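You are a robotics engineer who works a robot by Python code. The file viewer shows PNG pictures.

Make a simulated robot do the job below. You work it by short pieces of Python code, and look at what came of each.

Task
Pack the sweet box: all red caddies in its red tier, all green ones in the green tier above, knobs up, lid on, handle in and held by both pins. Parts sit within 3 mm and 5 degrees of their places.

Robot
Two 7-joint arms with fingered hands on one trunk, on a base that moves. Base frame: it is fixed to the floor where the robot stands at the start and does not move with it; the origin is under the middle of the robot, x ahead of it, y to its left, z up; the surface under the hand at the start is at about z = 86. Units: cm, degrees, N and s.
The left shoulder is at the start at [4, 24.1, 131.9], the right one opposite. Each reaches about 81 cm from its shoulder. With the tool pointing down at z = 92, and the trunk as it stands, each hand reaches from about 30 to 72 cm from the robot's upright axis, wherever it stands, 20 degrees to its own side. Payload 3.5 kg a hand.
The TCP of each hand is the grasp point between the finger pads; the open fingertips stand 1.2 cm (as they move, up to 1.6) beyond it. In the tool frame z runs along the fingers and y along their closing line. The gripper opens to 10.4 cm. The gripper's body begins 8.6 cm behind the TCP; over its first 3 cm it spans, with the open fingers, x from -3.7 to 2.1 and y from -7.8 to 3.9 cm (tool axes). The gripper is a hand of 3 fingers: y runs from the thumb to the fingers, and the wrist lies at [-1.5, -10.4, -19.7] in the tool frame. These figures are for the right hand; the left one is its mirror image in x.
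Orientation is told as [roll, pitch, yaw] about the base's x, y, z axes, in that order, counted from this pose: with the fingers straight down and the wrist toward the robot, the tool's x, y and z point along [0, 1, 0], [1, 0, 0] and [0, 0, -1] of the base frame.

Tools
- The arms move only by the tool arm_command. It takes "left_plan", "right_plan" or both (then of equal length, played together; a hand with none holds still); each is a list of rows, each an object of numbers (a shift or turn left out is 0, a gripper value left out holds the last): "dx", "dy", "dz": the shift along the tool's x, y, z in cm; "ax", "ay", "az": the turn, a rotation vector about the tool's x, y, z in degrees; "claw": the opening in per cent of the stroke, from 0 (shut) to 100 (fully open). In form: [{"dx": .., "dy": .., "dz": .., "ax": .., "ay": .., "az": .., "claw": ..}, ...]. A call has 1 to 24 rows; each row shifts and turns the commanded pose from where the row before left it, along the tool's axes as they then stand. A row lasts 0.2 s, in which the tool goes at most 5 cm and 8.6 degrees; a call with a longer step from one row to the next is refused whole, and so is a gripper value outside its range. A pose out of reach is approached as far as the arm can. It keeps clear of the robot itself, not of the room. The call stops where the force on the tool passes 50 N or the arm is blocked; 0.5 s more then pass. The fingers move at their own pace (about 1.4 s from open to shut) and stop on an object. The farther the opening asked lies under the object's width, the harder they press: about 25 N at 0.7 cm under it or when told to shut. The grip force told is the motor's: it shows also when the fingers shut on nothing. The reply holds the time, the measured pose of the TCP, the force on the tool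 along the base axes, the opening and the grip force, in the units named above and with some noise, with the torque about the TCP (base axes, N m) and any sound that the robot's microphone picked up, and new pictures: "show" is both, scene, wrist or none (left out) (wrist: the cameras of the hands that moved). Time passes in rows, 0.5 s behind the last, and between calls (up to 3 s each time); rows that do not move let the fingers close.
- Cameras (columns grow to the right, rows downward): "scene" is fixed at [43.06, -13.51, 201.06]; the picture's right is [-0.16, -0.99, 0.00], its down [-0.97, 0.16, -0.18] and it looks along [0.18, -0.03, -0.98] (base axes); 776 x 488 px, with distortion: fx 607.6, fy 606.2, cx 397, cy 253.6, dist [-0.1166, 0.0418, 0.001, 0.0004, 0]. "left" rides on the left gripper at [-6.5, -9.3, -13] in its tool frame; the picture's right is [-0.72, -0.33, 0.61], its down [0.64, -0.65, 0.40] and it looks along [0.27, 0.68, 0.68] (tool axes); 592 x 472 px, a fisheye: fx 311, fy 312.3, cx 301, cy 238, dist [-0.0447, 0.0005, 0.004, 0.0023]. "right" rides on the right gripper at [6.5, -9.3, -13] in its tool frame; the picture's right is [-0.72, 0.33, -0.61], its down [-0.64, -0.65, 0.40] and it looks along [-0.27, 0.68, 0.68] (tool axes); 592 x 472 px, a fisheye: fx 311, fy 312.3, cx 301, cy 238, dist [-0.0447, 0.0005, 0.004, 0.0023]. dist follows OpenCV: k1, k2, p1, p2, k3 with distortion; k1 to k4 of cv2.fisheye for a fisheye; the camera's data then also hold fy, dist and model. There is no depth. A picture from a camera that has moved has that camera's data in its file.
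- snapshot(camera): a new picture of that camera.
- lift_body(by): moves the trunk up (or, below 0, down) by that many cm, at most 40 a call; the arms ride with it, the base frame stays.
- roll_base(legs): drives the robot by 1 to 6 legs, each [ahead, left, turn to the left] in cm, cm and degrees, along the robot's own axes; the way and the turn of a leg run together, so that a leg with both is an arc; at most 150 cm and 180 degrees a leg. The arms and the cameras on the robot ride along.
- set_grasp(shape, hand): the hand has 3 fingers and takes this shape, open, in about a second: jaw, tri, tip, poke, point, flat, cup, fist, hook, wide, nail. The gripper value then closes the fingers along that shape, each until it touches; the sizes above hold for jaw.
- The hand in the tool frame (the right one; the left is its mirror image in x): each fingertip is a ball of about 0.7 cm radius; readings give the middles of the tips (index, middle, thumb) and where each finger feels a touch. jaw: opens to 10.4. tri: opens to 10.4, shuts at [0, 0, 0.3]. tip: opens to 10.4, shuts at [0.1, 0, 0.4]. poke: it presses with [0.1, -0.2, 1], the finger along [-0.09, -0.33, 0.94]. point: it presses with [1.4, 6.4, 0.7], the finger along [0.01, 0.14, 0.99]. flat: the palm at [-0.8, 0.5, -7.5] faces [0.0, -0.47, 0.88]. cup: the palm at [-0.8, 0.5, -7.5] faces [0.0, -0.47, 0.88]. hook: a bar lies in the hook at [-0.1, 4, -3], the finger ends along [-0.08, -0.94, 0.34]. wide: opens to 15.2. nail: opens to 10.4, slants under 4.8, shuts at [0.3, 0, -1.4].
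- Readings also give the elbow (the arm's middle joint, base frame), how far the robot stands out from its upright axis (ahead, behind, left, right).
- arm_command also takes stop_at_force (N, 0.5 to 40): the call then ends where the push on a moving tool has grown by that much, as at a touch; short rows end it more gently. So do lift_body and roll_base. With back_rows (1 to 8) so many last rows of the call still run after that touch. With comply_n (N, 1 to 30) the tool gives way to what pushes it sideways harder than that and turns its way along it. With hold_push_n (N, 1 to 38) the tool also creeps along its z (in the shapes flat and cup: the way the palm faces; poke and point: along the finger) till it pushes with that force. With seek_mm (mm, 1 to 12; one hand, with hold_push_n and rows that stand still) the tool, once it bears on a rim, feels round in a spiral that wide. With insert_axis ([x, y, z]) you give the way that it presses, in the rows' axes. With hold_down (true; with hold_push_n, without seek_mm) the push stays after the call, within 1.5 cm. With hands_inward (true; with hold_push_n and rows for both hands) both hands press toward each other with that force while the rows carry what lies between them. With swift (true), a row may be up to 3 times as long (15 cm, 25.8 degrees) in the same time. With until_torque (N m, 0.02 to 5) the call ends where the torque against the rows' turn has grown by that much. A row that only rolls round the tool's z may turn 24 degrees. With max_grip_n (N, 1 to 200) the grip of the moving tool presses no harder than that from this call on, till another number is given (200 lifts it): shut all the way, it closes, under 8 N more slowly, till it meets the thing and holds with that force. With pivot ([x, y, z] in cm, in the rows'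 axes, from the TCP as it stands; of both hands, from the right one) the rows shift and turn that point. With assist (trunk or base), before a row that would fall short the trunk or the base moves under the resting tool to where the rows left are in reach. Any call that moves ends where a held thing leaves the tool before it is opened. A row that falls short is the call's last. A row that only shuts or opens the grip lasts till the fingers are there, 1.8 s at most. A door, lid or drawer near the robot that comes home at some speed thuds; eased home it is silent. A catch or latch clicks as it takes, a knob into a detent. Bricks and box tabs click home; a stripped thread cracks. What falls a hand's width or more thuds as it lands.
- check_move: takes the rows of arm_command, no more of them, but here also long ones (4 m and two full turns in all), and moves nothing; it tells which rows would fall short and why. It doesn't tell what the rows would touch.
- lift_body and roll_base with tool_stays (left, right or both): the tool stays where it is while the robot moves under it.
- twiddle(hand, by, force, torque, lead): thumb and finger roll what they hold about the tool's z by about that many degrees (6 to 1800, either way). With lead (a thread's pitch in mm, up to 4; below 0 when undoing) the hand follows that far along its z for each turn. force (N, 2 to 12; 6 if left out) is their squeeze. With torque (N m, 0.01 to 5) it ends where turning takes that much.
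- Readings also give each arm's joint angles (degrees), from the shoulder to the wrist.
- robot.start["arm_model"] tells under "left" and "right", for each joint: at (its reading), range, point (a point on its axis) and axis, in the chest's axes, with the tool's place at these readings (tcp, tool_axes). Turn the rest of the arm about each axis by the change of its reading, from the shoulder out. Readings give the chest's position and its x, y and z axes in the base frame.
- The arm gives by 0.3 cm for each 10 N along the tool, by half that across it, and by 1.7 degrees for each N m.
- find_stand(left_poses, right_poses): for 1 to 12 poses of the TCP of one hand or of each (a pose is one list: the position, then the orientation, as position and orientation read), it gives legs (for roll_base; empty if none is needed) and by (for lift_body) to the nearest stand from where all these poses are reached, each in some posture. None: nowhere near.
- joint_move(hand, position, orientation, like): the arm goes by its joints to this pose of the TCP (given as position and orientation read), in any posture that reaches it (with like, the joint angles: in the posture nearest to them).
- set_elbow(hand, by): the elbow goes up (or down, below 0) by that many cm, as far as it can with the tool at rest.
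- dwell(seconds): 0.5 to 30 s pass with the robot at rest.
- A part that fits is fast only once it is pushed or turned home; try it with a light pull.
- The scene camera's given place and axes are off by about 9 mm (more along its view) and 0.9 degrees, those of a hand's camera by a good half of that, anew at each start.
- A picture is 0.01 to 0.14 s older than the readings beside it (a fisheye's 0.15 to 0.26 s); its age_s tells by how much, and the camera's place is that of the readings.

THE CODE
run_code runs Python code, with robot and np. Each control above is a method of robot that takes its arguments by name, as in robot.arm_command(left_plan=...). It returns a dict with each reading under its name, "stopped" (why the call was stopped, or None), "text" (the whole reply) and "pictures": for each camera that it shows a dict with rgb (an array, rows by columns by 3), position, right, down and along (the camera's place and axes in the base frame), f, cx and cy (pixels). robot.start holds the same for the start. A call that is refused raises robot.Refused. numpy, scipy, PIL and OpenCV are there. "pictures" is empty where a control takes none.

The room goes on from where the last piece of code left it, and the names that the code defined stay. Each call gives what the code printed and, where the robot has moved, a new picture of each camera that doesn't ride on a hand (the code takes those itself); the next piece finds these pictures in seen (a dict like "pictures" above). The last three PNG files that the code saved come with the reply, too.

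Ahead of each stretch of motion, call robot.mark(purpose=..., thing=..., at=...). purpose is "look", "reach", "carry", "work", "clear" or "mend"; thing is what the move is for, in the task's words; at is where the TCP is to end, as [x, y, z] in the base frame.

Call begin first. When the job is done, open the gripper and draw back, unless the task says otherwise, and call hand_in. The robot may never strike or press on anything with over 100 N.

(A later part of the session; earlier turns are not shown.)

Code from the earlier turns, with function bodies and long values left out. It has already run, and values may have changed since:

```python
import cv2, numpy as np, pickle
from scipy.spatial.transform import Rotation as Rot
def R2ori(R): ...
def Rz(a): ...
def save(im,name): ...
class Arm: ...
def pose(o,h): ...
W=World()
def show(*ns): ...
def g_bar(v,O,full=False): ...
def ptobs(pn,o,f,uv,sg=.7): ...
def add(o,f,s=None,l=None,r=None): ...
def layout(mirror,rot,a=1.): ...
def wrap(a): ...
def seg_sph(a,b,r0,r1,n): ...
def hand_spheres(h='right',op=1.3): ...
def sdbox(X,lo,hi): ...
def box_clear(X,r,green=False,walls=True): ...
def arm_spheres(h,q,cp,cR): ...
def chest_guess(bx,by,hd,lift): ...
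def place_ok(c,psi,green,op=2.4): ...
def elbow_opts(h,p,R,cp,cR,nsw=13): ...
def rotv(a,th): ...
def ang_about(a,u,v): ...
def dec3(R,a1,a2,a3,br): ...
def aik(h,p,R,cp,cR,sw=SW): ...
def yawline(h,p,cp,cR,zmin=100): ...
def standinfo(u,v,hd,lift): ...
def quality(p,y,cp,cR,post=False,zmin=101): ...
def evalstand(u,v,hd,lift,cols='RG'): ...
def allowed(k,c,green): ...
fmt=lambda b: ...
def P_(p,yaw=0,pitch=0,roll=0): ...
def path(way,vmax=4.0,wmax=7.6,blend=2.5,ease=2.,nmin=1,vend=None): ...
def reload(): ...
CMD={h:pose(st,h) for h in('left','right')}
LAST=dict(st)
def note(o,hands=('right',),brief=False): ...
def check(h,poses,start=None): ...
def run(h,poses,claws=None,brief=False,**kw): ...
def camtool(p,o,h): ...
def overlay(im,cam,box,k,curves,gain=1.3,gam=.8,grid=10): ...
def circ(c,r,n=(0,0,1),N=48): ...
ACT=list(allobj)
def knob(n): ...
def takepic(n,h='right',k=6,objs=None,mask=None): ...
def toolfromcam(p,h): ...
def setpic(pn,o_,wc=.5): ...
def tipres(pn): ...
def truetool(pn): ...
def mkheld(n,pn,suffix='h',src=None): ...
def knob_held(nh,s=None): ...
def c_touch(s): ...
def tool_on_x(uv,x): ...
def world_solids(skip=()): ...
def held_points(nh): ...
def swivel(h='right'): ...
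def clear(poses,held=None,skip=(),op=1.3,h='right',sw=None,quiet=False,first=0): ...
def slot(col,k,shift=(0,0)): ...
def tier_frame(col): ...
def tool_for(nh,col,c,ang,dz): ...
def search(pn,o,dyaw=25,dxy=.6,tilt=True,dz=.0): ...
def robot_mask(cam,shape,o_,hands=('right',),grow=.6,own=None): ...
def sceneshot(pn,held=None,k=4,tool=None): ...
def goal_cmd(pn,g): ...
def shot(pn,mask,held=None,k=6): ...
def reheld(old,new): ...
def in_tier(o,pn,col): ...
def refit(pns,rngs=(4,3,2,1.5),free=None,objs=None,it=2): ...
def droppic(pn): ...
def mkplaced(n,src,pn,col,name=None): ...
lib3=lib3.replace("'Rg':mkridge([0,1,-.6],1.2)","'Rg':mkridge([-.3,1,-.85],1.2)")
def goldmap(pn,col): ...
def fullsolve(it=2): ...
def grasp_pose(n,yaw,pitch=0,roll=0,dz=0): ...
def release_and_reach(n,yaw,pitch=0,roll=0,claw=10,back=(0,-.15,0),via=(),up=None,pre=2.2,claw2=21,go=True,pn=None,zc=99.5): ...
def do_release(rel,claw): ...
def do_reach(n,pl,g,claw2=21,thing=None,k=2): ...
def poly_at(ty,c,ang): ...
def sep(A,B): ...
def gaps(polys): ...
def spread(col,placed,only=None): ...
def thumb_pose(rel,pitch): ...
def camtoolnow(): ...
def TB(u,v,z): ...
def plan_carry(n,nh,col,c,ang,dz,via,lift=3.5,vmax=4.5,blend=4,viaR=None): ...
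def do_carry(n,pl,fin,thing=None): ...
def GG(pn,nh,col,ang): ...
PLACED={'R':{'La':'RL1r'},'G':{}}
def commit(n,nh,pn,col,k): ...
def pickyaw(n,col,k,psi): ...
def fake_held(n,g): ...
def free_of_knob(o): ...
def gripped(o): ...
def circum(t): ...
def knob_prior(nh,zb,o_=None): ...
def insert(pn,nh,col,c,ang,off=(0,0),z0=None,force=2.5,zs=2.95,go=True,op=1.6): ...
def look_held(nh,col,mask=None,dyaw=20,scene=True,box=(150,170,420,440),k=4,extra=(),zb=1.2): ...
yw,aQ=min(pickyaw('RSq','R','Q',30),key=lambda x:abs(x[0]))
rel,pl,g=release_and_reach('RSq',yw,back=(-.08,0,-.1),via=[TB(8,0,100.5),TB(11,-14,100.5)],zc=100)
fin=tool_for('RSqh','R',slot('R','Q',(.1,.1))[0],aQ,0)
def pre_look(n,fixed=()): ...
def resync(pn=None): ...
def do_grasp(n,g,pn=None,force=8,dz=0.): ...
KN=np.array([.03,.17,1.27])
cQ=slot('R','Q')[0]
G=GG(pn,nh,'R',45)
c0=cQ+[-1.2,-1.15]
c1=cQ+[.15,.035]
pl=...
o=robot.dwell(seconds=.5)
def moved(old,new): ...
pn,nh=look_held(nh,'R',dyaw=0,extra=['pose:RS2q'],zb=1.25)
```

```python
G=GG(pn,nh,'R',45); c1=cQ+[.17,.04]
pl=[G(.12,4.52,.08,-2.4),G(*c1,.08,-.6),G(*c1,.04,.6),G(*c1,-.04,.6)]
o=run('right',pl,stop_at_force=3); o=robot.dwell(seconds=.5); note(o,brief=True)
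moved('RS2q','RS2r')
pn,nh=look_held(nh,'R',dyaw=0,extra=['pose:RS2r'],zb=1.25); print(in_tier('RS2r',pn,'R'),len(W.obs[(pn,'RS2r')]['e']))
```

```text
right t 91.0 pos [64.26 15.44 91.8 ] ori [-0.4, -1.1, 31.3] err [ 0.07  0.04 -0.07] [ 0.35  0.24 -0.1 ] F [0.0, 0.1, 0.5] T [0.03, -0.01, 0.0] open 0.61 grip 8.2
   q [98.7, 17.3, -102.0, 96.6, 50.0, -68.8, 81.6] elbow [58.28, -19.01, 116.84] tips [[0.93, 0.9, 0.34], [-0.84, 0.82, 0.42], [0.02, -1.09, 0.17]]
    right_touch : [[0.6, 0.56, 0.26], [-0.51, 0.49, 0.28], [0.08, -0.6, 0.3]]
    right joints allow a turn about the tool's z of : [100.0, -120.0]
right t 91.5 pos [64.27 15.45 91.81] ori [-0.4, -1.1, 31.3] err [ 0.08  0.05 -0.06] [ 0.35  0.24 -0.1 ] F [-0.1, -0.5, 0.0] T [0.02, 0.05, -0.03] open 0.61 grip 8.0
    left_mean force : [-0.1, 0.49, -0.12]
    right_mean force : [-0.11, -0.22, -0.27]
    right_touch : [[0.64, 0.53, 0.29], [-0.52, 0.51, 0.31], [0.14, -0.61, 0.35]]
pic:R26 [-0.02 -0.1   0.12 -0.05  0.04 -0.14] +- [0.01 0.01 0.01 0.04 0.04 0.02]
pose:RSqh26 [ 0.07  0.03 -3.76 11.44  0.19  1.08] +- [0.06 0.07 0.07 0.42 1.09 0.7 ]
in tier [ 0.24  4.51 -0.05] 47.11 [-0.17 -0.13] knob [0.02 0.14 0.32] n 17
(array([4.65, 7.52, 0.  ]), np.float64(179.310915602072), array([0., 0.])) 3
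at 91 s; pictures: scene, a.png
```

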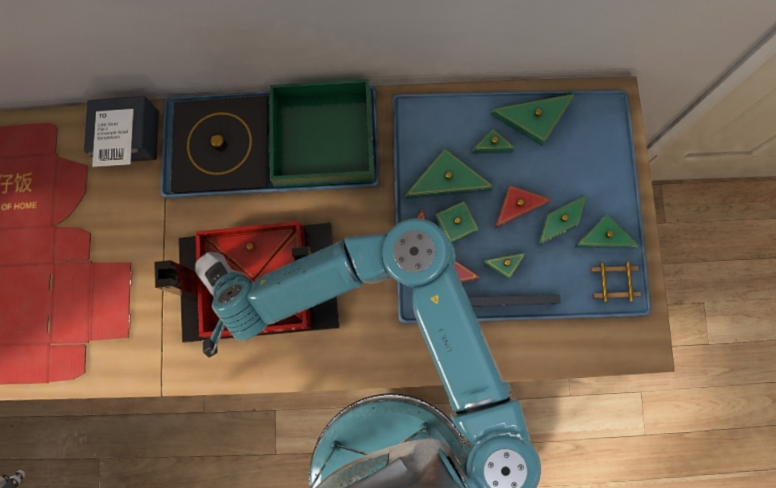

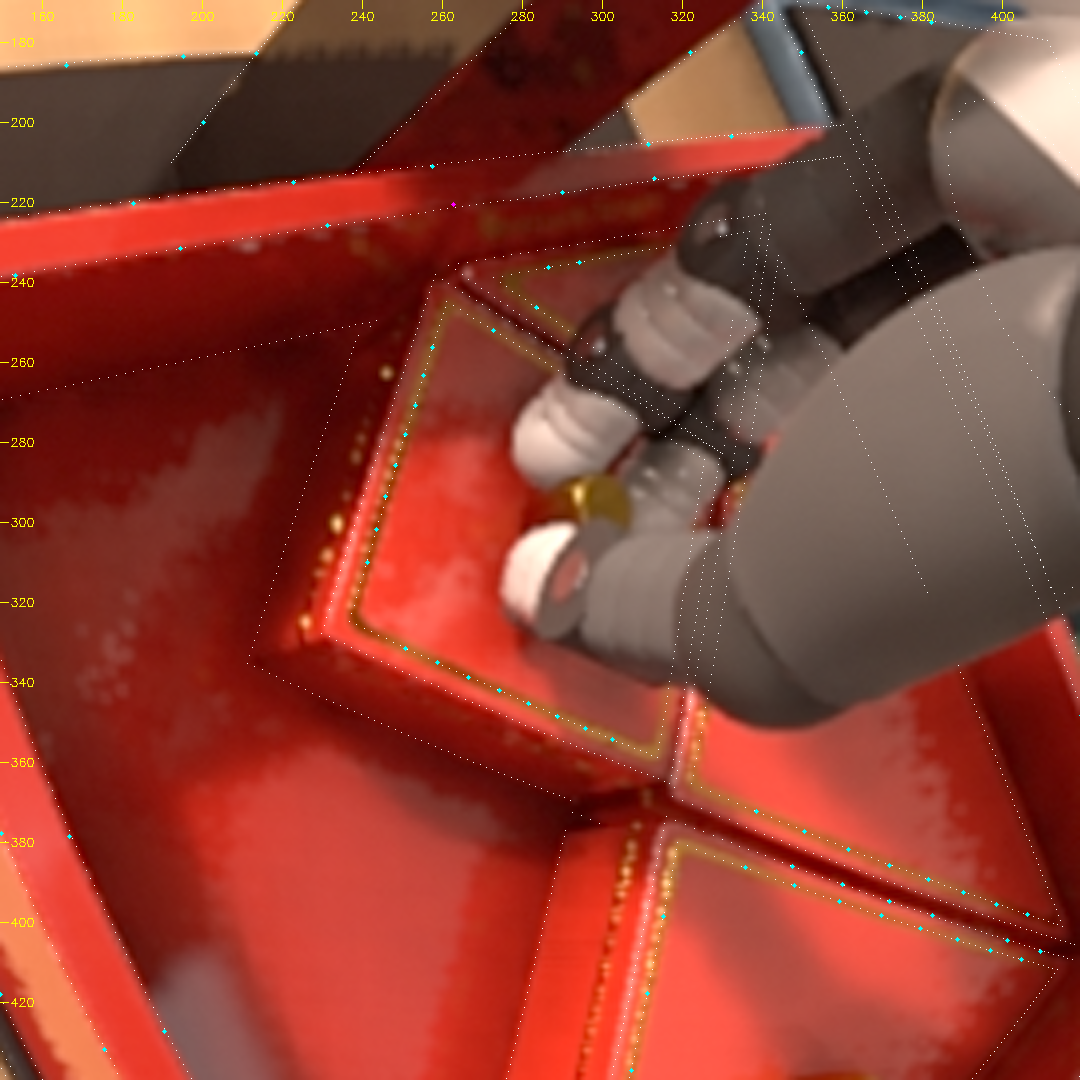

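```python
G=GG(pn,nh,'R',45)
o=run('right',[G(.16,4.51,.04,1.0),G(.1,4.51,0,.1)],brief=True)
name=commit('RSq',nh,pn,'R','Q'); W.v['pose:'+name][:2]+=(tier_frame('R')[1]@[-.13,0,0])[:2]; W.v['pose:'+name][3]-=1.9
for ps in(-10,0,15,30): print(ps,pickyaw('RS1','R','Sc',ps))
yw,aS=pickyaw('RS1','R','Sc',5)[0]
rel,pl,g=release_and_reach('RS1',yw,back=(0,0,-.08),via=[TB(7,1,100.5),TB(12,-9,101),TB(11,-22,100.5)],zc=100)
fake_held('RS1',g); fin=tool_for('RS1h','R',slot('R','Sc')[0],aS,0); print(fin[0],R2ori(fin[1])); clear([fin],None,op=1.6,skip=PLACED['R'].values())
for k_ in range(len(pl)): print(k_,pl[k_][0],R2ori(pl[k_][1])[2].round(),clear(pl[k_:k_+1],None,op=2,quiet=True)['hand'])
```

```text
right t 92.1 pos [63.95 15.35 91.8 ] ori [-0.3, -1.0, 29.6] err [-0.1  -0.06 -0.12] [0.2  0.26 0.21] F [0.7, -0.7, -0.8] T [0.02, 0.03, -0.02] open 0.61 grip 8.3
    right_touch : [[0.6, 0.55, 0.29], [-0.52, 0.47, 0.36], [0.11, -0.53, 0.31]]
    right joints allow a turn about the tool's z of : [100.0, -120.0]
-10 [(np.float64(79.6), -90)]
0 [(np.float64(89.6), -90)]
15 [(np.float64(104.6), -90)]
30 [(np.float64(119.6), -90)]
rows 14
clear {'tips': (0.82, 'RS11', 13), 'hand': (2.07, 'box6', 1), 'arm': (8.38, 'box11', 1)} swivel 98.0 min joint margin 30
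check: every row is in reach
[60.6  11.23 91.86] [0.   0.   0.57]
clear {'tips': (2.3, 'box0', 0), 'hand': (2.5, 'box0', 0), 'arm': (6.94, 'box11', 0)} swivel 98.0 min joint margin 22
0 [64.05 15.41 93.12] 29.0 (1.99, 'box6', 0)
1 [64.05 15.4  96.48] 29.0 (1.99, 'box6', 0)
2 [ 65.58  14.52 100.01] 37.0 (2.73, 'box8', 0)
3 [ 69.41  12.22 100.4 ] 43.0 (6.24, 'box8', 0)
4 [ 71.97   8.64 100.64] 49.0 (5.52, 'box12', 0)
5 [ 73.67   4.49 100.84] 56.0 (5.04, 'box12', 0)
6 [ 74.77   0.18 100.94] 62.0 (6.61, 'box12', 0)
7 [ 74.2   -4.26 100.79] 68.0 (7.97, 'box12', 0)
8 [ 73.51  -8.68 100.62] 74.0 (8.24, 'box13', 0)
9 [ 72.34 -12.93  99.98] 81.0 (9.4, 'box13', 0)
10 [ 70.34 -16.68  98.55] 87.0 (9.88, 'RP1', 0)
11 [ 68.35 -20.31  96.86] 93.0 (8.2, 'GSq1', 0)
12 [ 67.82 -21.28  93.83] 95.0 (5.17, 'GSq1', 0)
13 [ 67.81 -21.3   92.71] 95.0 (4.05, 'GSq1', 0)
at 92 s; pictures: scene
```

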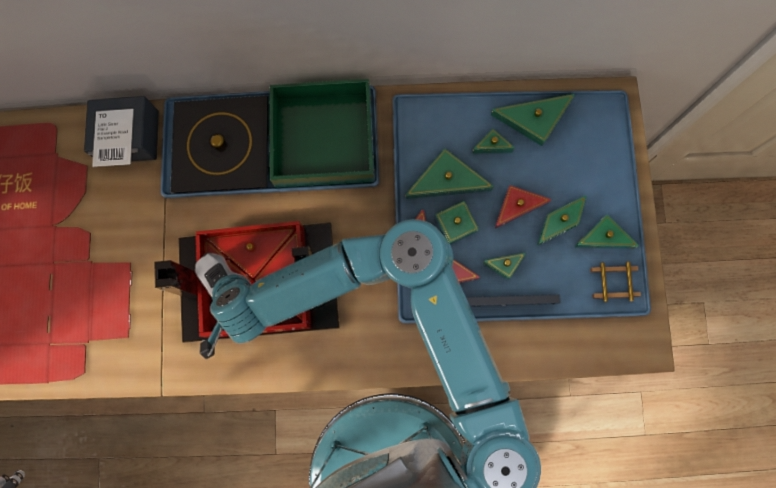

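```python
yw,aS=pickyaw('RS1','R','Sc',18)[0]
rel,pl,g=release_and_reach('RS1',yw,back=(0,0,-.08),via=[TB(7,1,100.5),TB(12,-9,101),TB(11,-22,100.5)],zc=100)
fake_held('RS1',g); fin=tool_for('RS1h','R',slot('R','Sc')[0],aS,0); clear([fin],None,op=1.6,skip=PLACED['R'].values())
o=do_release(rel,17)
if free_of_knob(o):
    o=do_reach('RS1',pl,g); pn=pre_look('RS1',['RSqp','RS2r'])
```

```text
rows 14
clear {'tips': (0.82, 'RS11', 13), 'hand': (2.07, 'box6', 1), 'arm': (8.42, 'box11', 1)} swivel 98.0 min joint margin 36
check: every row is in reach
clear {'tips': (2.41, 'box0', 0), 'hand': (2.59, 'box0', 0), 'arm': (6.63, 'box13', 0)} swivel 98.0 min joint margin 29
right t 93.6 pos [64.19 15.43 91.91] ori [-0.3, -1.0, 29.6] err [ 0.14  0.02 -0.09] [0.2  0.26 0.21] F [-0.1, 0.4, 0.3] T [0.04, 0.01, -0.01] open 1.68 grip 0.0
   q [98.7, 16.8, -101.8, 96.6, 49.9, -70.3, 83.3] elbow [58.53, -18.3, 117.17] tips [[0.82, 1.65, 0.37], [-0.89, 1.65, 0.33], [-0.05, -1.59, 0.3]]
    right joints allow a turn about the tool's z of : [100.0, -120.0]
right t 96.8 pos [ 67.84 -21.41  92.37] ori [0.1, -0.5, 107.7] err [-0.01 -0.13 -0.34] [0.45 0.25 0.1 ] F [0.3, -0.8, 0.0] T [0.0, 0.01, -0.01] open 2.1 grip 0.1
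   q [84.9, 73.7, -83.5, 90.3, 122.9, -72.3, -77.0] elbow [49.11, -45.92, 115.35] tips [[0.76, 1.74, 0.48], [-0.76, 1.79, 0.38], [-0.05, -1.93, 0.29]]
    right joints allow a turn about the tool's z of : [210.0, -120.0]
RSqp (array([0.02, 4.59, 0.  ]), np.float64(43.641419542087625)) 15
RS2r (array([4.82, 7.48, 0.  ]), np.float64(179.3783996966797)) 7
pic:R27 [ 0.87 -0.21 -0.29 -0.26 -1.03  0.25] +- [0.02 0.01 0.01 0.04 0.04 0.03]
pose:RS1 [ 67.78 -21.14   0.    -0.33   0.     0.  ] +- [0.01 0.   0.   0.12 0.   0.  ]
at 97 s; pictures: scene, b.png
```

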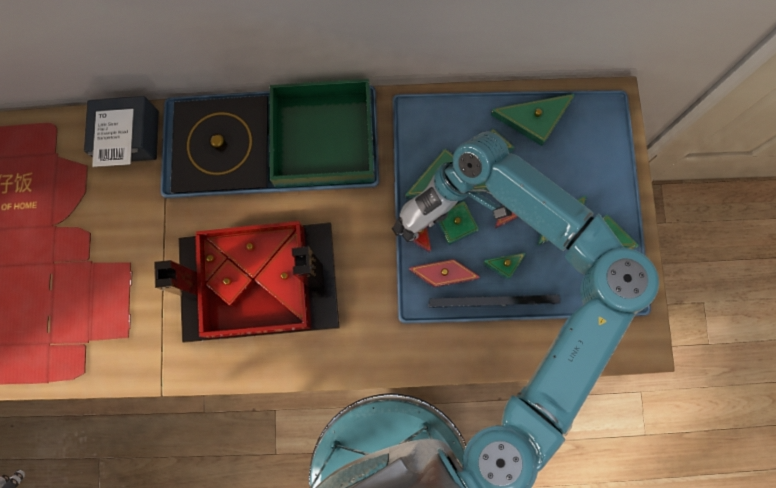

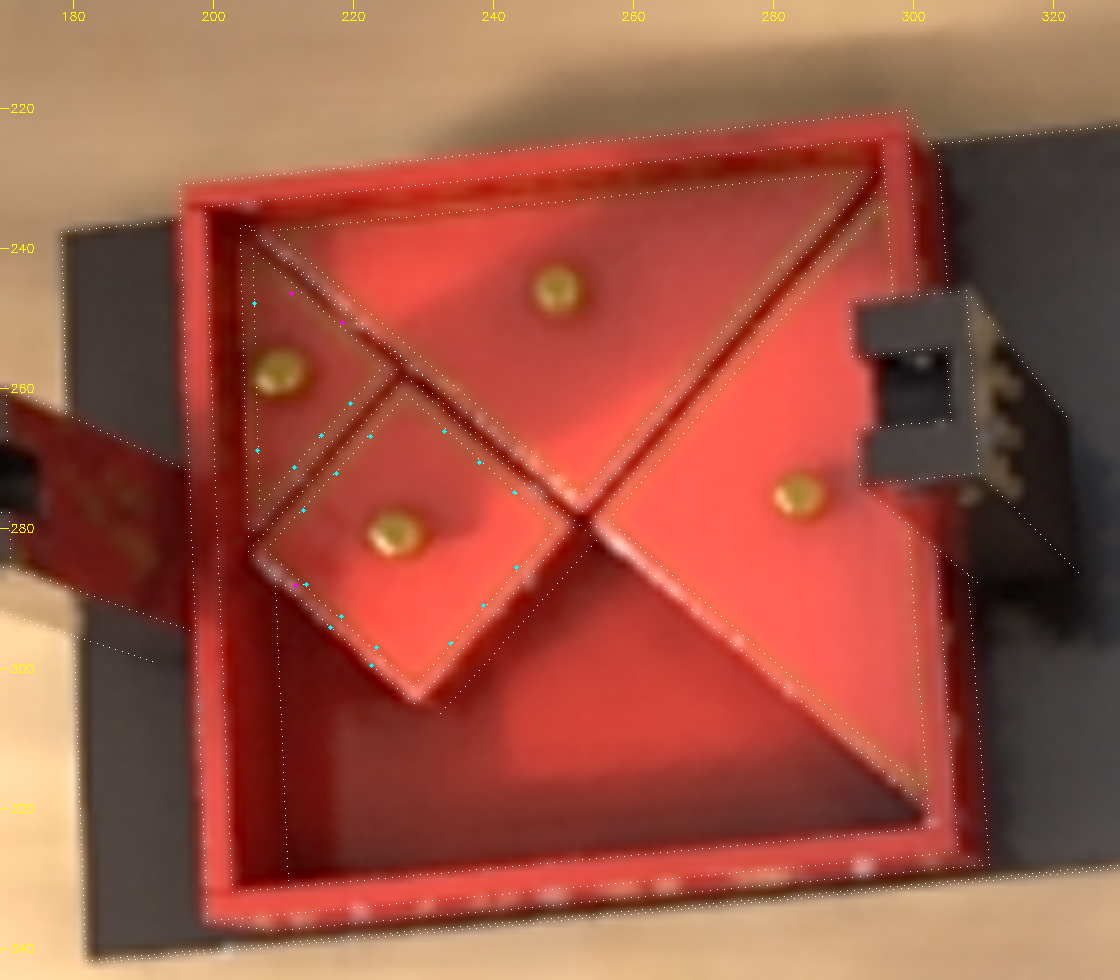

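```python
o=do_grasp('RS1',g,pn)
cS_=slot('R','Sc')[0]
pl,hov=plan_carry('RS1','RS1h','R',cS_+[-.5,0],aS,4.6,[TB(9,-22,99.5),TB(10.5,-9,100.5),TB(4,-1,100)],lift=3.5)
if gripped(o):
    o=do_carry('RS1',pl,fin[0]); pn,nh=look_held('RS1h','R',extra=['pose:RS2r','pose:RSqp'],zb=1.25,box=(100,100,420,440),k=3.8)
    for f in('RS2r','RSqp'): print(f,in_tier(f,pn,'R'),len(W.obs[(pn,f)]['e']))
```

```text
resync [-0.08 -0.07 -0.3 ]
right t 98.9 pos [ 67.97 -21.28  90.29] ori [0.1, 0.2, 107.7] err [ 0.11  0.01 -0.22] [-0.22  0.03  0.1 ] F [-0.5, -0.1, 0.0] T [0.02, -0.01, 0.01] open 0.63 grip 5.9
   q [82.8, 72.7, -84.0, 89.5, 121.9, -70.0, -78.2] elbow [49.45, -45.8, 114.87] tips [[0.92, 1.03, 0.51], [-0.88, 0.56, 0.27], [0.01, -1.24, 0.32]]
    left_mean force : [-0.04, -0.49, -0.08]
    right_mean force : [-0.09, -0.02, 0.17]
    right_touch : [[0.62, 0.69, 0.5], [-0.42, 0.43, 0.33], [0.13, -0.74, 0.24]]
    right joints allow a turn about the tool's z of : [210.0, -120.0]
rows 15 hover [60.11 11.23 96.46] [ 0.    0.   13.53]
clear {'tips': (3.25, 'RSqp1', 14), 'hand': (2.6, 'box12', 9), 'held': (2.06, 'RSqp0', 14), 'arm': (9.48, 'box13', 14)} swivel 94.0 min joint margin 23
check: every row is in reach
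right t 102.4 pos [60.21 11.3  96.29] ori [-0.3, -0.2, 13.7] err [ 0.1   0.07 -0.17] [-0.24 -0.26  0.17] F [-0.2, 0.1, 0.3] T [-0.02, -0.02, -0.01] open 0.45 grip 5.9
   q [101.4, 18.5, -96.4, 109.2, 54.1, -90.7, 100.6] elbow [58.27, -19.51, 118.87] tips [[0.92, 1.03, 0.51], [-0.74, 0.72, 0.43], [0.01, -1.24, 0.32]]
    right_touch : [[0.58, 0.62, 0.4], [-0.42, 0.34, 0.39], [0.09, -0.74, 0.28]]
    right joints allow a turn about the tool's z of : [120.0, -220.0]
right t 102.9 pos [60.22 11.27 96.29] ori [-0.2, 0.0, 13.9] err [ 0.11  0.04 -0.17] [-0.19 -0.05  0.37] F [-0.5, -0.4, -0.1] T [0.04, 0.0, 0.0] open 0.45 grip 5.3
    left_mean force : [0.15, 0.59, 0.03]
    right_mean force : [-0.1, 0.19, -0.5]
    right_touch : [[0.54, 0.57, 0.39], [-0.42, 0.3, 0.32], [0.04, -0.74, 0.33]]
search (np.float64(1.51), array([-0.03,  0.11, -0.13,  3.88,  3.43,  3.14]))
pic:R28 [-0.11 -0.03  0.15  0.02  0.09  0.01] +- [0.01 0.01 0.01 0.02 0.02 0.02]
pose:RS1h28 [  -0.08    0.3    -3.78 -104.74    2.37    2.02] +- [0.05 0.09 0.07 1.4  2.   0.86]
in tier [-3.66  0.17  4.52] -86.63 [1.36 2.39] knob [0.16 0.04 0.35] n 12
RS2r (array([4.67, 7.54, 0.  ]), np.float64(179.78813612694077), array([0., 0.])) 12
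RSqp (array([0.02, 4.53, 0.  ]), np.float64(44.554095215765635), array([0., 0.])) 26
at 103 s; pictures: scene, a.png
```

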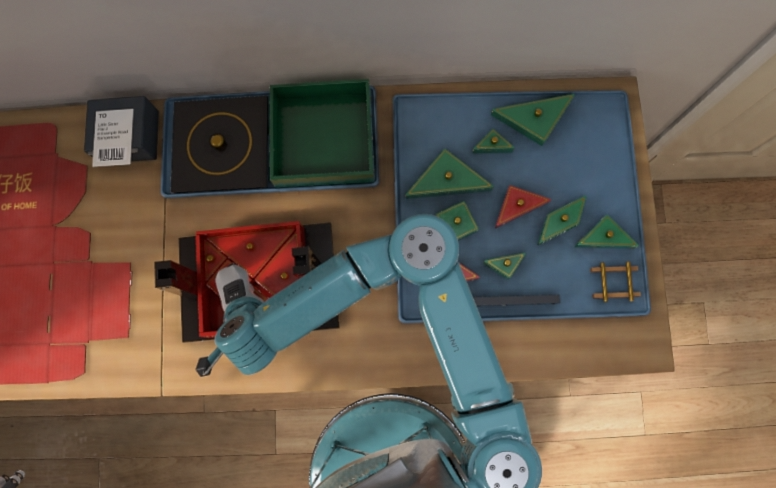

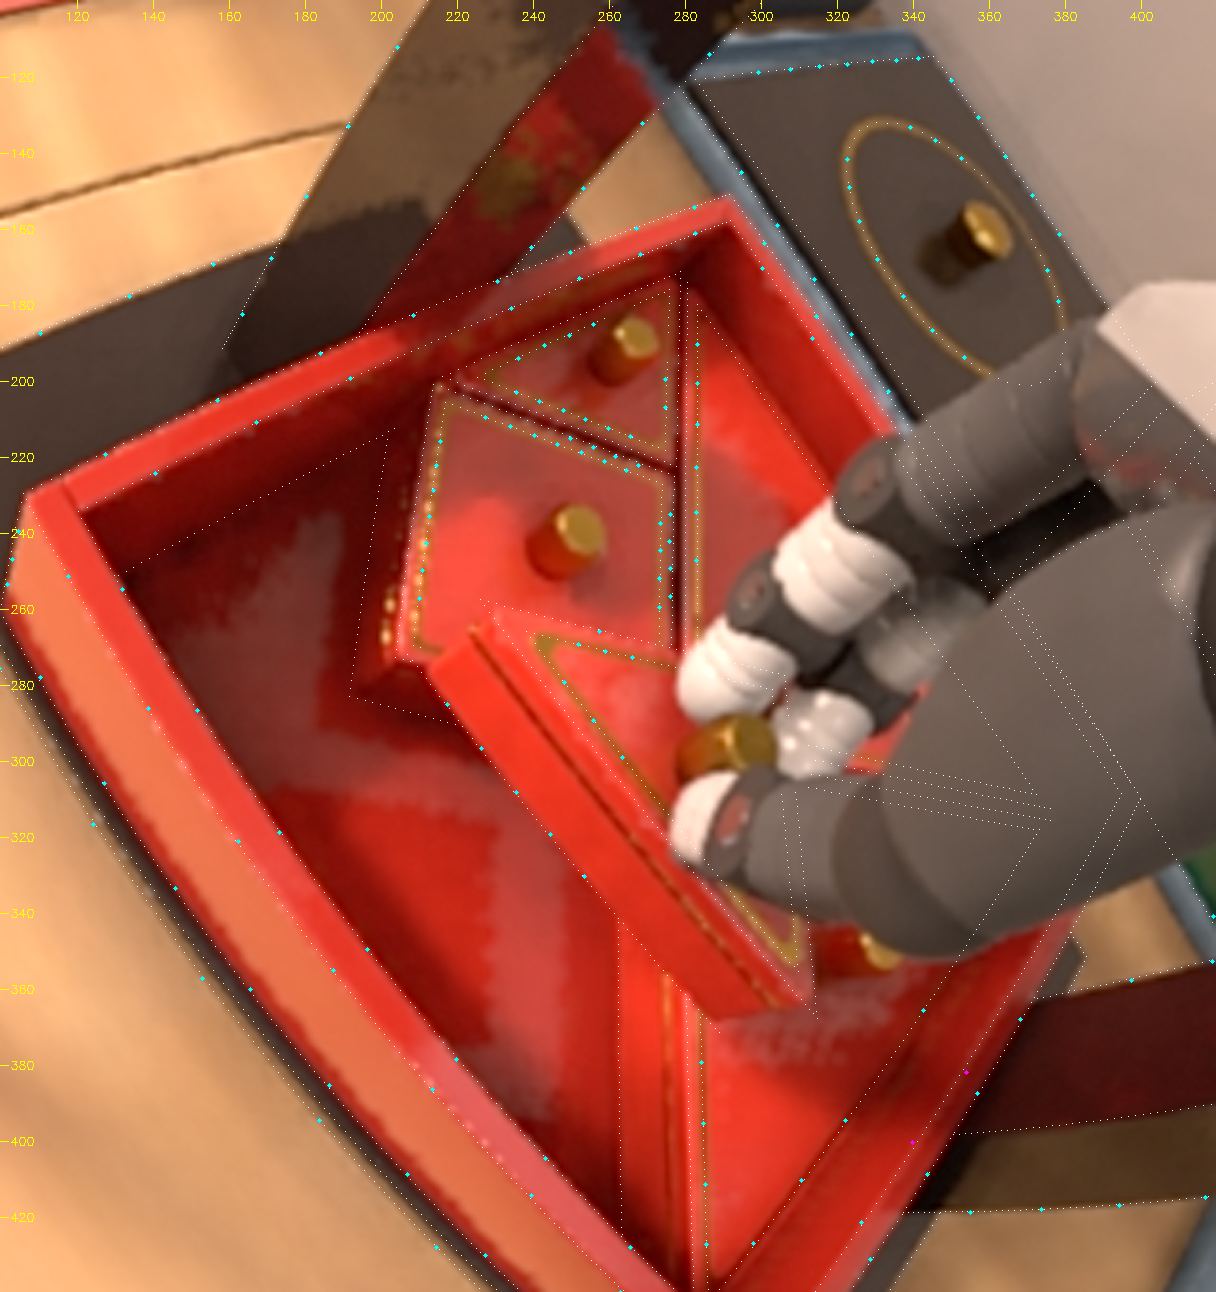

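```python
lib3=lib3.replace("ns=int(min(8,L*(1-2*mg)/seg+.5))","ns=int(min(8,L*(1-2*mg)/seg+.5)) if not O.get('hand') else int(min(20,L*(1-2*mg)/4.5+.5))").replace("mg=min(.35,(G.get('margin',.3)*pxcm+2.)/max(L,1e-6))","mg=min(.35,(G.get('margin',.3)*(.6 if O.get('hand') else 1)*pxcm+2.)/max(L,1e-6))")
open('lib3.py','w').write(lib3); reload()
refit([pn],(2,1.3),free=['pose:'+nh],objs=[nh]); show('pose:'+nh); print(in_tier(nh,pn,'R'),len(W.obs[(pn,nh)]['e']))
save(W.draw(pn,(200,240,340,380),7,1.3,.75),'a.png')
```

```text
pose:RS1h28 [  -0.07    0.33   -3.79 -104.22    3.3     1.69] +- [0.03 0.05 0.06 0.81 1.06 0.5 ]
(array([-3.66,  0.2 ,  4.51]), np.float64(-86.11975428464133), array([2.36, 2.36])) 30
at 103 s; pictures: a.png
```

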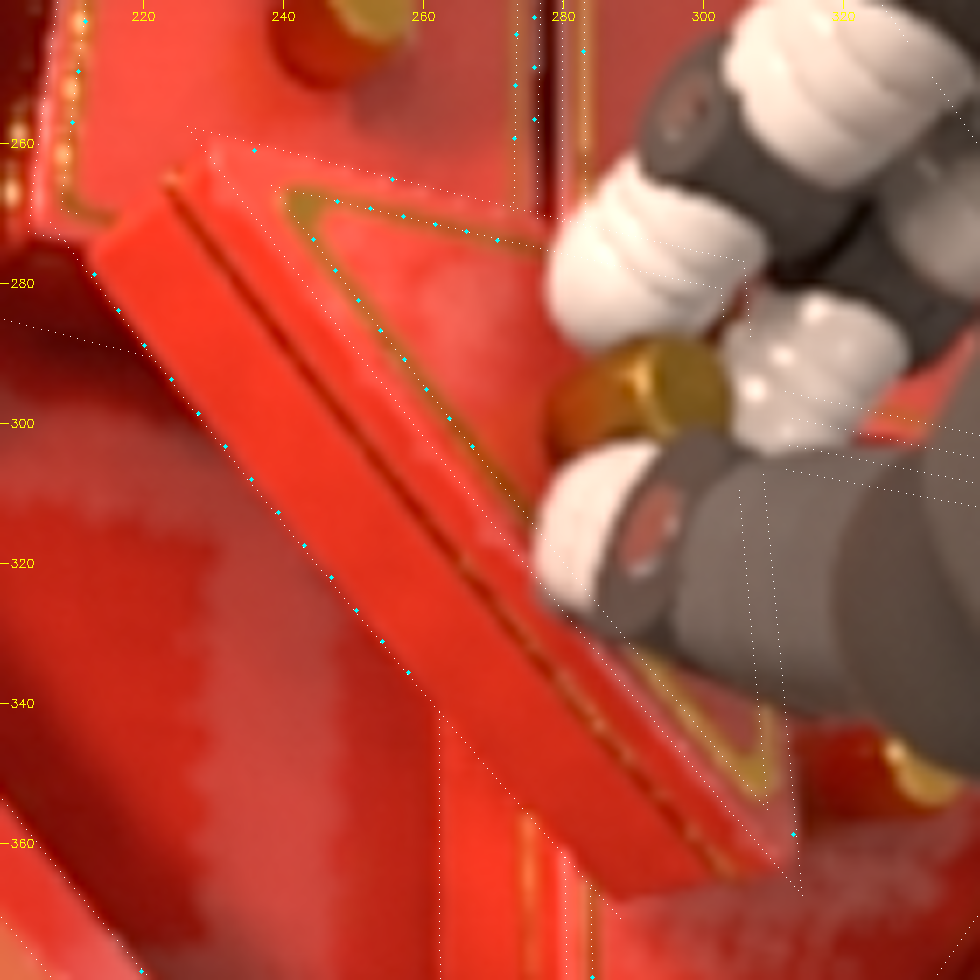

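```python
o=insert(pn,nh,'R',cS_+[.06,-.04],-90,off=(-.42,0))
pn,nh=look_held(nh,'R',dyaw=0,zb=1.25,box=(160,180,400,420),k=5)
```

```text
rows 20
clear {'tips': (2.42, 'box0', 4), 'hand': (2.54, 'box0', 4), 'arm': (6.62, 'box13', 4)} swivel 96.0 min joint margin 20
right t 107.1 pos [60.76 11.14 91.73] ori [-3.3, -1.8, 9.6] err [0.11 0.03 0.17] [-0.25 -0.36 -0.05] F [-0.4, -0.8, 0.7] T [0.05, 0.01, -0.05] open 0.42 grip 8.0
   q [98.8, 14.7, -101.7, 105.5, 50.1, -92.0, 105.7] elbow [57.98, -16.99, 116.74] tips [[0.87, 0.96, 0.41], [-0.8, 0.59, 0.35], [0.01, -1.24, 0.32]]
    right_touch : [[0.75, 0.57, 0.43], [-0.36, 0.31, 0.31], [0.26, -0.76, 0.44]]
    right joints allow a turn about the tool's z of : [110.0, -190.0]
    stopped in row 19 (right hand) : the force on the tool changed by as much as was asked; the commanded pose now lies on the row's line, as far along as the tool got
   STOPPED: stopped in row 19 (right hand): the force on the tool changed by as much as was asked; the commanded pose now lies on the row's line, as far along as the tool got
right t 107.6 pos [60.77 11.15 91.75] ori [-3.3, -1.8, 9.6] err [0.01 0.01 0.02] [0. 0. 0.] F [0.5, -0.2, 0.2] T [0.06, 0.01, 0.01] open 0.37 grip 5.6
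    left_mean force : [0.16, 0.12, -0.05]
    right_mean force : [0.08, 0.01, 0.77]
    right_touch : [[0.67, 0.55, 0.46], [-0.38, 0.3, 0.22], [0.2, -0.71, 0.26]]
pic:R29 [-0.07 -0.08  0.2   0.07  0.06 -0.01] +- [0.01 0.01 0.01 0.02 0.02 0.02]
pose:RS1h29 [  -0.07    0.33   -3.73 -108.51    2.23    1.82] +- [0.04 0.07 0.06 0.87 1.47 0.67]
in tier [-2.98  0.08  0.04] -94.55 [-0.95 -0.2 ] knob [0.19 0.04 0.3 ] n 26
at 108 s; pictures: scene, a.png
```

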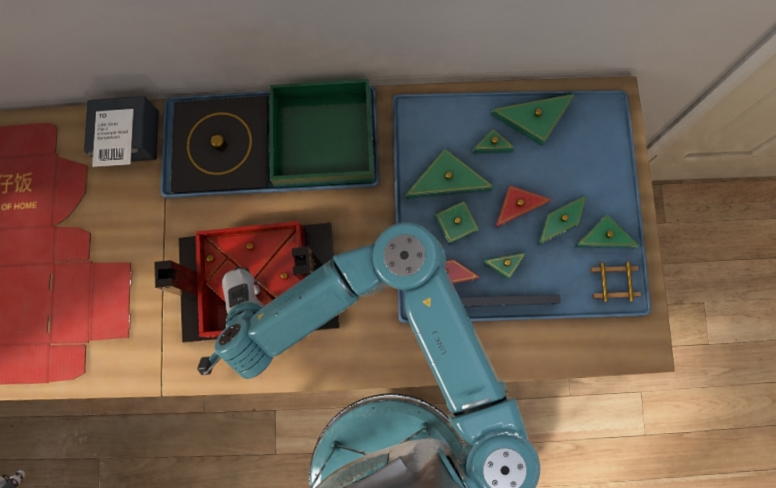

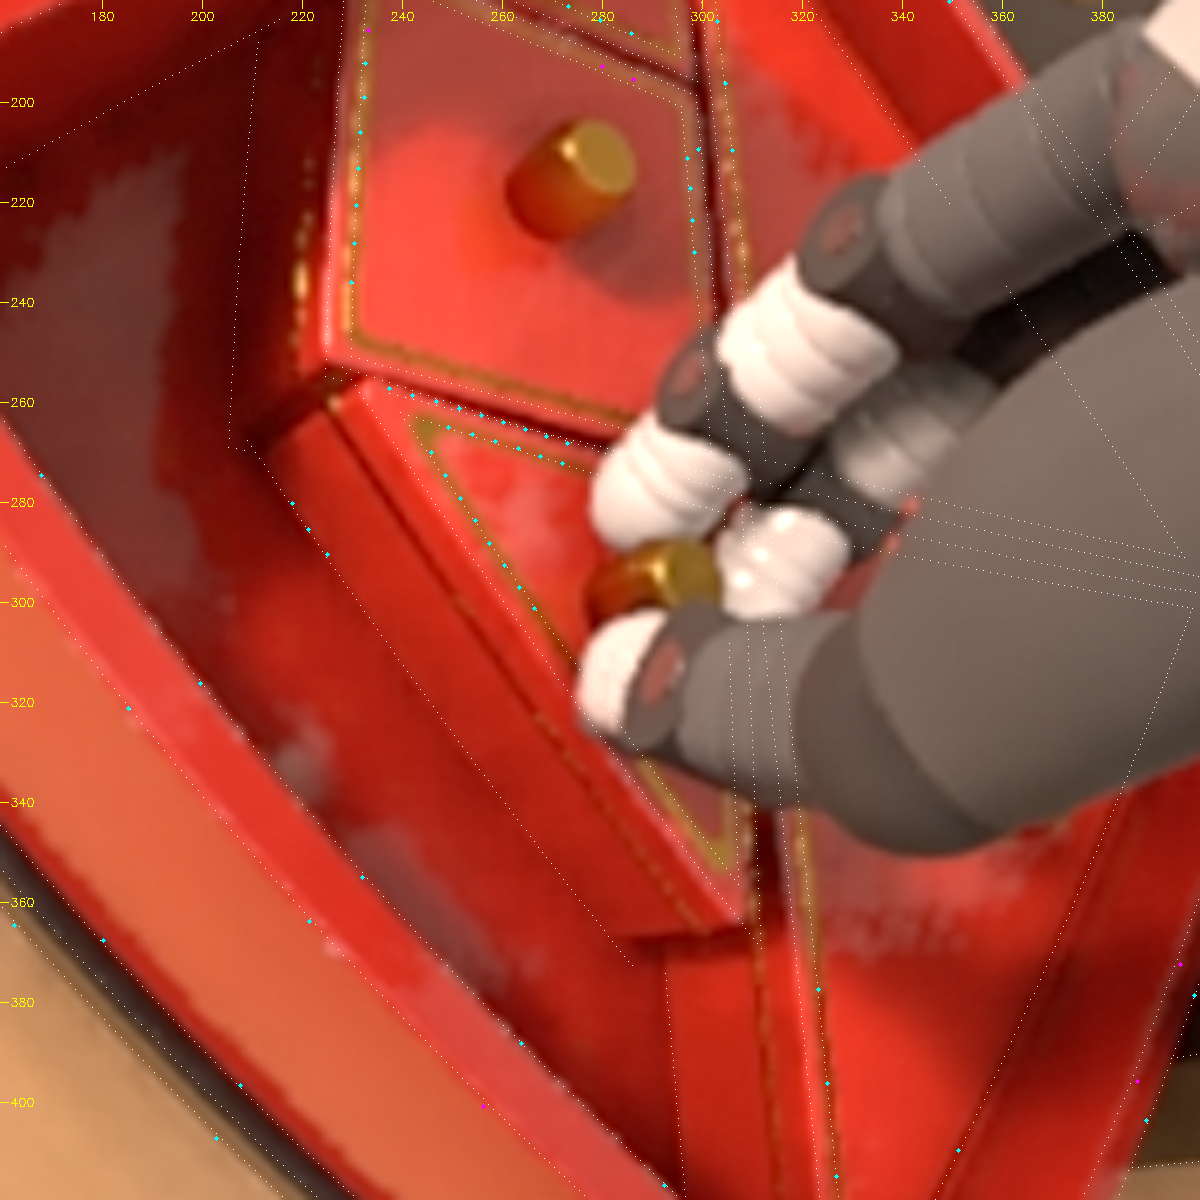

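```python
G=GG(pn,nh,'R',-90)
o=run('right',[G(-2.98,.02,.08,-2.3),G(-2.97,-.04,.08,-.3),G(-2.97,-.04,.0,-.2)],brief=True); o=robot.dwell(seconds=.5); note(o)
moved('RSqp','RSqq'); moved('RS2r','RS2s')
pn,nh=look_held(nh,'R',dyaw=0,zb=1.25,box=(160,120,400,420),k=4,extra=['pose:RSqq','pose:RS2s'])
for f in('RS2s','RSqq'): print(f,in_tier(f,pn,'R'),len(W.obs[(pn,f)]['e']))
```

```text
right t 108.5 pos [60.78 11.02 91.95] ori [-2.0, -1.7, 13.8] err [-0.    0.06  0.26] [ 0.29  0.21 -0.11] F [-0.1, -0.1, 1.9] T [-0.02, 0.01, -0.01] open 0.35 grip 6.0
    right_touch : [[0.69, 0.58, 0.51], [-0.46, 0.25, 0.32], [0.26, -0.79, 0.38]]
    right joints allow a turn about the tool's z of : [100.0, -220.0]
right t 109.0 pos [60.77 11.01 91.94] ori [-1.9, -1.7, 13.7] err [-0.01  0.05  0.25] [ 0.39  0.23 -0.2 ] F [-0.2, 0.0, 1.1] T [0.02, 0.02, 0.01] open 0.38 grip 7.4
   q [98.7, 17.3, -101.7, 108.1, 48.6, -88.7, 103.2] elbow [58.46, -18.49, 116.82] tips [[0.92, 1.04, 0.52], [-0.78, 0.58, 0.39], [0.01, -1.24, 0.32]]
    left_mean force : [-0.05, 0.08, 0.12]
    right_mean force : [0.26, 0.44, 2.02]
    right_touch : [[0.73, 0.58, 0.4], [-0.39, 0.35, 0.3], [0.19, -0.77, 0.28]]
pic:R30 [-0.05  0.01  0.06  0.12  0.07  0.01] +- [0.01 0.01 0.01 0.03 0.03 0.02]
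pose:RS1h30 [  -0.05    0.4    -3.81 -109.72    4.      1.2 ] +- [0.05 0.05 0.06 0.81 0.96 0.63]
in tier [-3.03  0.05 -0.01] -91.61 [2.11 0.14] knob [0.16 0.02 0.38] n 27
RS2s (array([4.71, 7.56, 0.  ]), np.float64(179.93674938045268), array([0., 0.])) 12
RSqq (array([0.17, 4.64, 0.  ]), np.float64(43.57186837272856), array([0., 0.])) 24
at 109 s; pictures: scene, a.png
```

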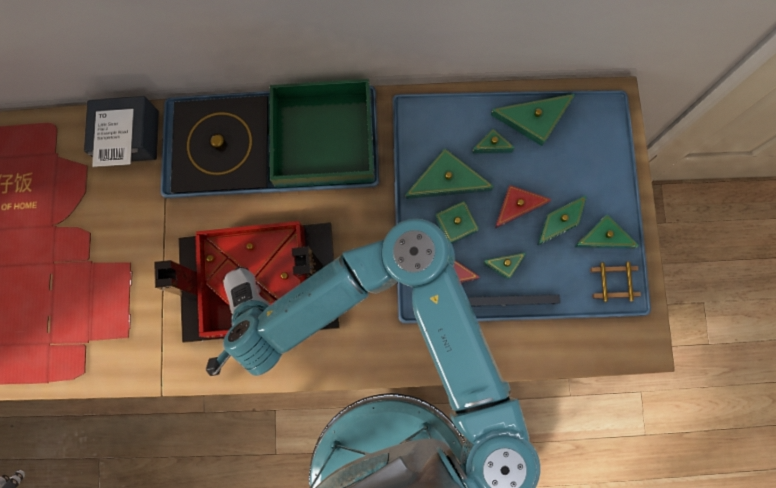

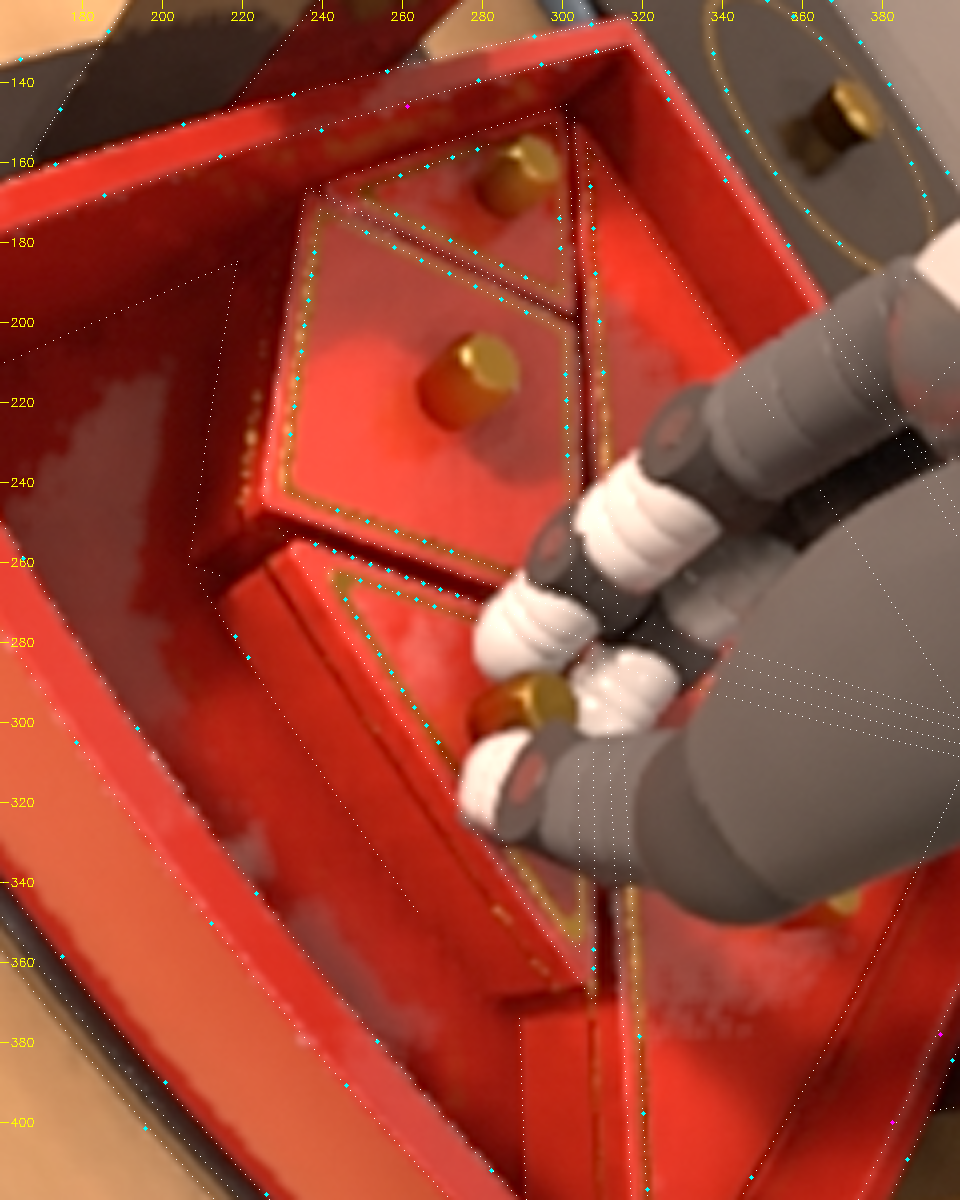

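```python
def settle_fit(n,nh,pn,col,k):
    name=commit(n,nh,pn,col,k); W.pic[pn]['objs']=list(ACT); W.obs.pop((pn,nh),None); W.obj[name]['fine']=True
    refit([pn],(2,1.3),free=['pose:'+name],objs=[name]); print(name,in_tier(name,pn,col)[:2],'nominal',slot(col,k),len(W.obs[(pn,name)]['e'])); return name
lib3=lib3.replace("if not O.get('hand') else int(min(20","if not (O.get('hand') or O.get('fine')) else int(min(20")
open('lib3.py','w').write(lib3); reload()
settle_fit('RS1',nh,pn,'R','Sc')
for ps in(60,65,70): print(ps,pickyaw('RP','R','P',ps))
yw,aP=min(pickyaw('RP','R','P',65),key=lambda x:abs(x[0]-60))
rel,pl,g=release_and_reach('RP',yw,back=(0,0,-.12),via=[TB(4,-1.5,100.5),TB(10.5,-9,101),TB(8,-22,100.5)],zc=100)
fake_held('RP',g); cP=slot('R','P')[0]; fin=tool_for('RPh','R',cP,aP,0); print(fin[0],R2ori(fin[1]))
for op in(0,1.2,1.6): clear([fin],None,op=op,skip=PLACED['R'].values())
```

```text
RS1p (array([-3.03, -0.05,  0.  ]), np.float64(-93.00736650005058)) nominal (array([-3.,  0.]), [-90]) 23
60 [(np.float64(60.6), -90), (np.float64(-119.4), 90)]
65 [(np.float64(65.6), -90), (np.float64(-114.4), 90)]
70 [(np.float64(70.6), -90), (np.float64(-109.4), 90)]
rows 15
clear {'tips': (0.82, 'RP1', 14), 'hand': (2.83, 'box12', 5), 'arm': (9.61, 'box13', 1)} swivel 98.0 min joint margin 14
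check: every row is in reach
[56.8   9.14 91.86] [ 0.    0.   60.57]
clear {'tips': (0.48, 'box0', 0), 'hand': (1.33, 'box0', 0), 'arm': (5.9, 'box11', 0)} swivel 98.0 min joint margin 25
clear {'tips': (0.39, 'box0', 0), 'hand': (1.3, 'box0', 0), 'arm': (5.9, 'box11', 0)} swivel 98.0 min joint margin 25
clear {'tips': (0.31, 'box0', 0), 'hand': (1.28, 'box0', 0), 'arm': (5.9, 'box11', 0)} swivel 98.0 min joint margin 25
at 109 s; pictures: scene
```

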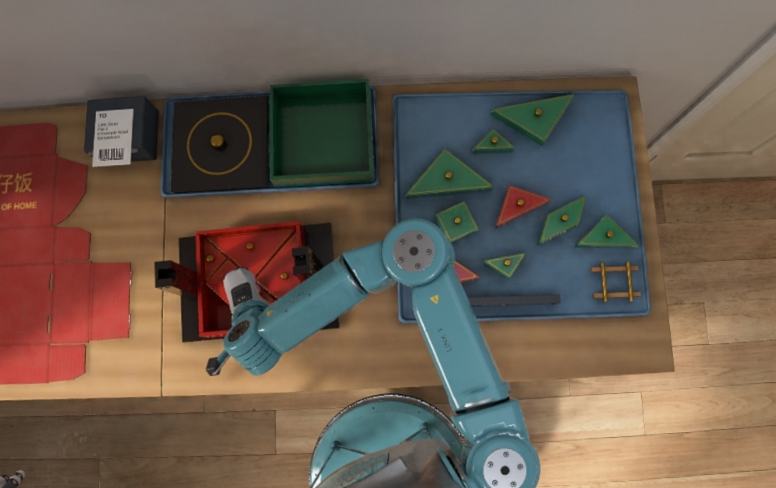

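```python
p0,R0_=CMD['right']; kw=knob('RS1p')+(p0-truetool(pn)[0]); Rt=tier_frame('R')[1]
def turn(a,d): return kw+Rz(a)@(p0-kw)+Rt@np.array(d),Rz(a)@R0_
o=run('right',[turn(.5,[0,0,.25]),turn(2.7,[.05,0,.28]),turn(2.7,[.05,0,.2])],brief=True); o=robot.dwell(seconds=.5); note(o)
ACT.remove('RS1p'); 
for k in [k for k in W.obs if k[1]=='RS1p']: del W.obs[k]
W.pic[pn]['objs']=list(ACT)
pn,nh=look_held(nh,'R',dyaw=0,zb=1.25,box=(160,180,400,420),k=4); settle_fit('RS1',nh,pn,'R','Sc')
```

```text
right t 110.0 pos [60.79 10.96 91.99] ori [-2.2, -1.6, 16.7] err [-0.05  0.    0.1 ] [0.06 0.26 0.09] F [0.5, -1.1, -0.6] T [0.0, -0.02, -0.01] open 0.33 grip 5.7
    right_touch : [[0.63, 0.54, 0.44], [-0.5, 0.34, 0.32], [0.23, -0.73, 0.26]]
    right joints allow a turn about the tool's z of : [110.0, -190.0]
right t 110.5 pos [60.79 10.97 91.99] ori [-2.2, -1.7, 16.5] err [-0.05  0.01  0.1 ] [ 0.09  0.16 -0.11] F [1.0, 0.1, 0.9] T [-0.02, 0.01, -0.01] open 0.33 grip 6.2
   q [99.0, 18.1, -101.7, 108.6, 48.4, -86.9, 100.5] elbow [59.06, -19.0, 116.91] tips [[0.92, 1.04, 0.52], [-0.78, 0.58, 0.39], [0.01, -1.24, 0.32]]
    left_mean force : [0.01, -0.05, 0.3]
    right_mean force : [-0.33, -0.07, -0.08]
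    right_touch : [[0.59, 0.54, 0.41], [-0.39, 0.21, 0.31], [0.26, -0.67, 0.28]]
pic:R31 [-0.02  0.04  0.09 -0.02  0.05  0.01] +- [0.01 0.01 0.01 0.03 0.03 0.02]
pose:RS1h31 [  -0.08    0.38   -3.84 -108.26    4.02    1.43] +- [0.05 0.04 0.06 0.75 0.92 0.59]
in tier [-3.02  0.04  0.05] -87.33 [1.77 0.51] knob [0.14 0.   0.41] n 28
RS1p (array([-2.93, -0.05,  0.  ]), np.float64(-88.4779714782718)) nominal (array([-3.,  0.]), [-90]) 22
at 111 s; pictures: scene, a.png
```

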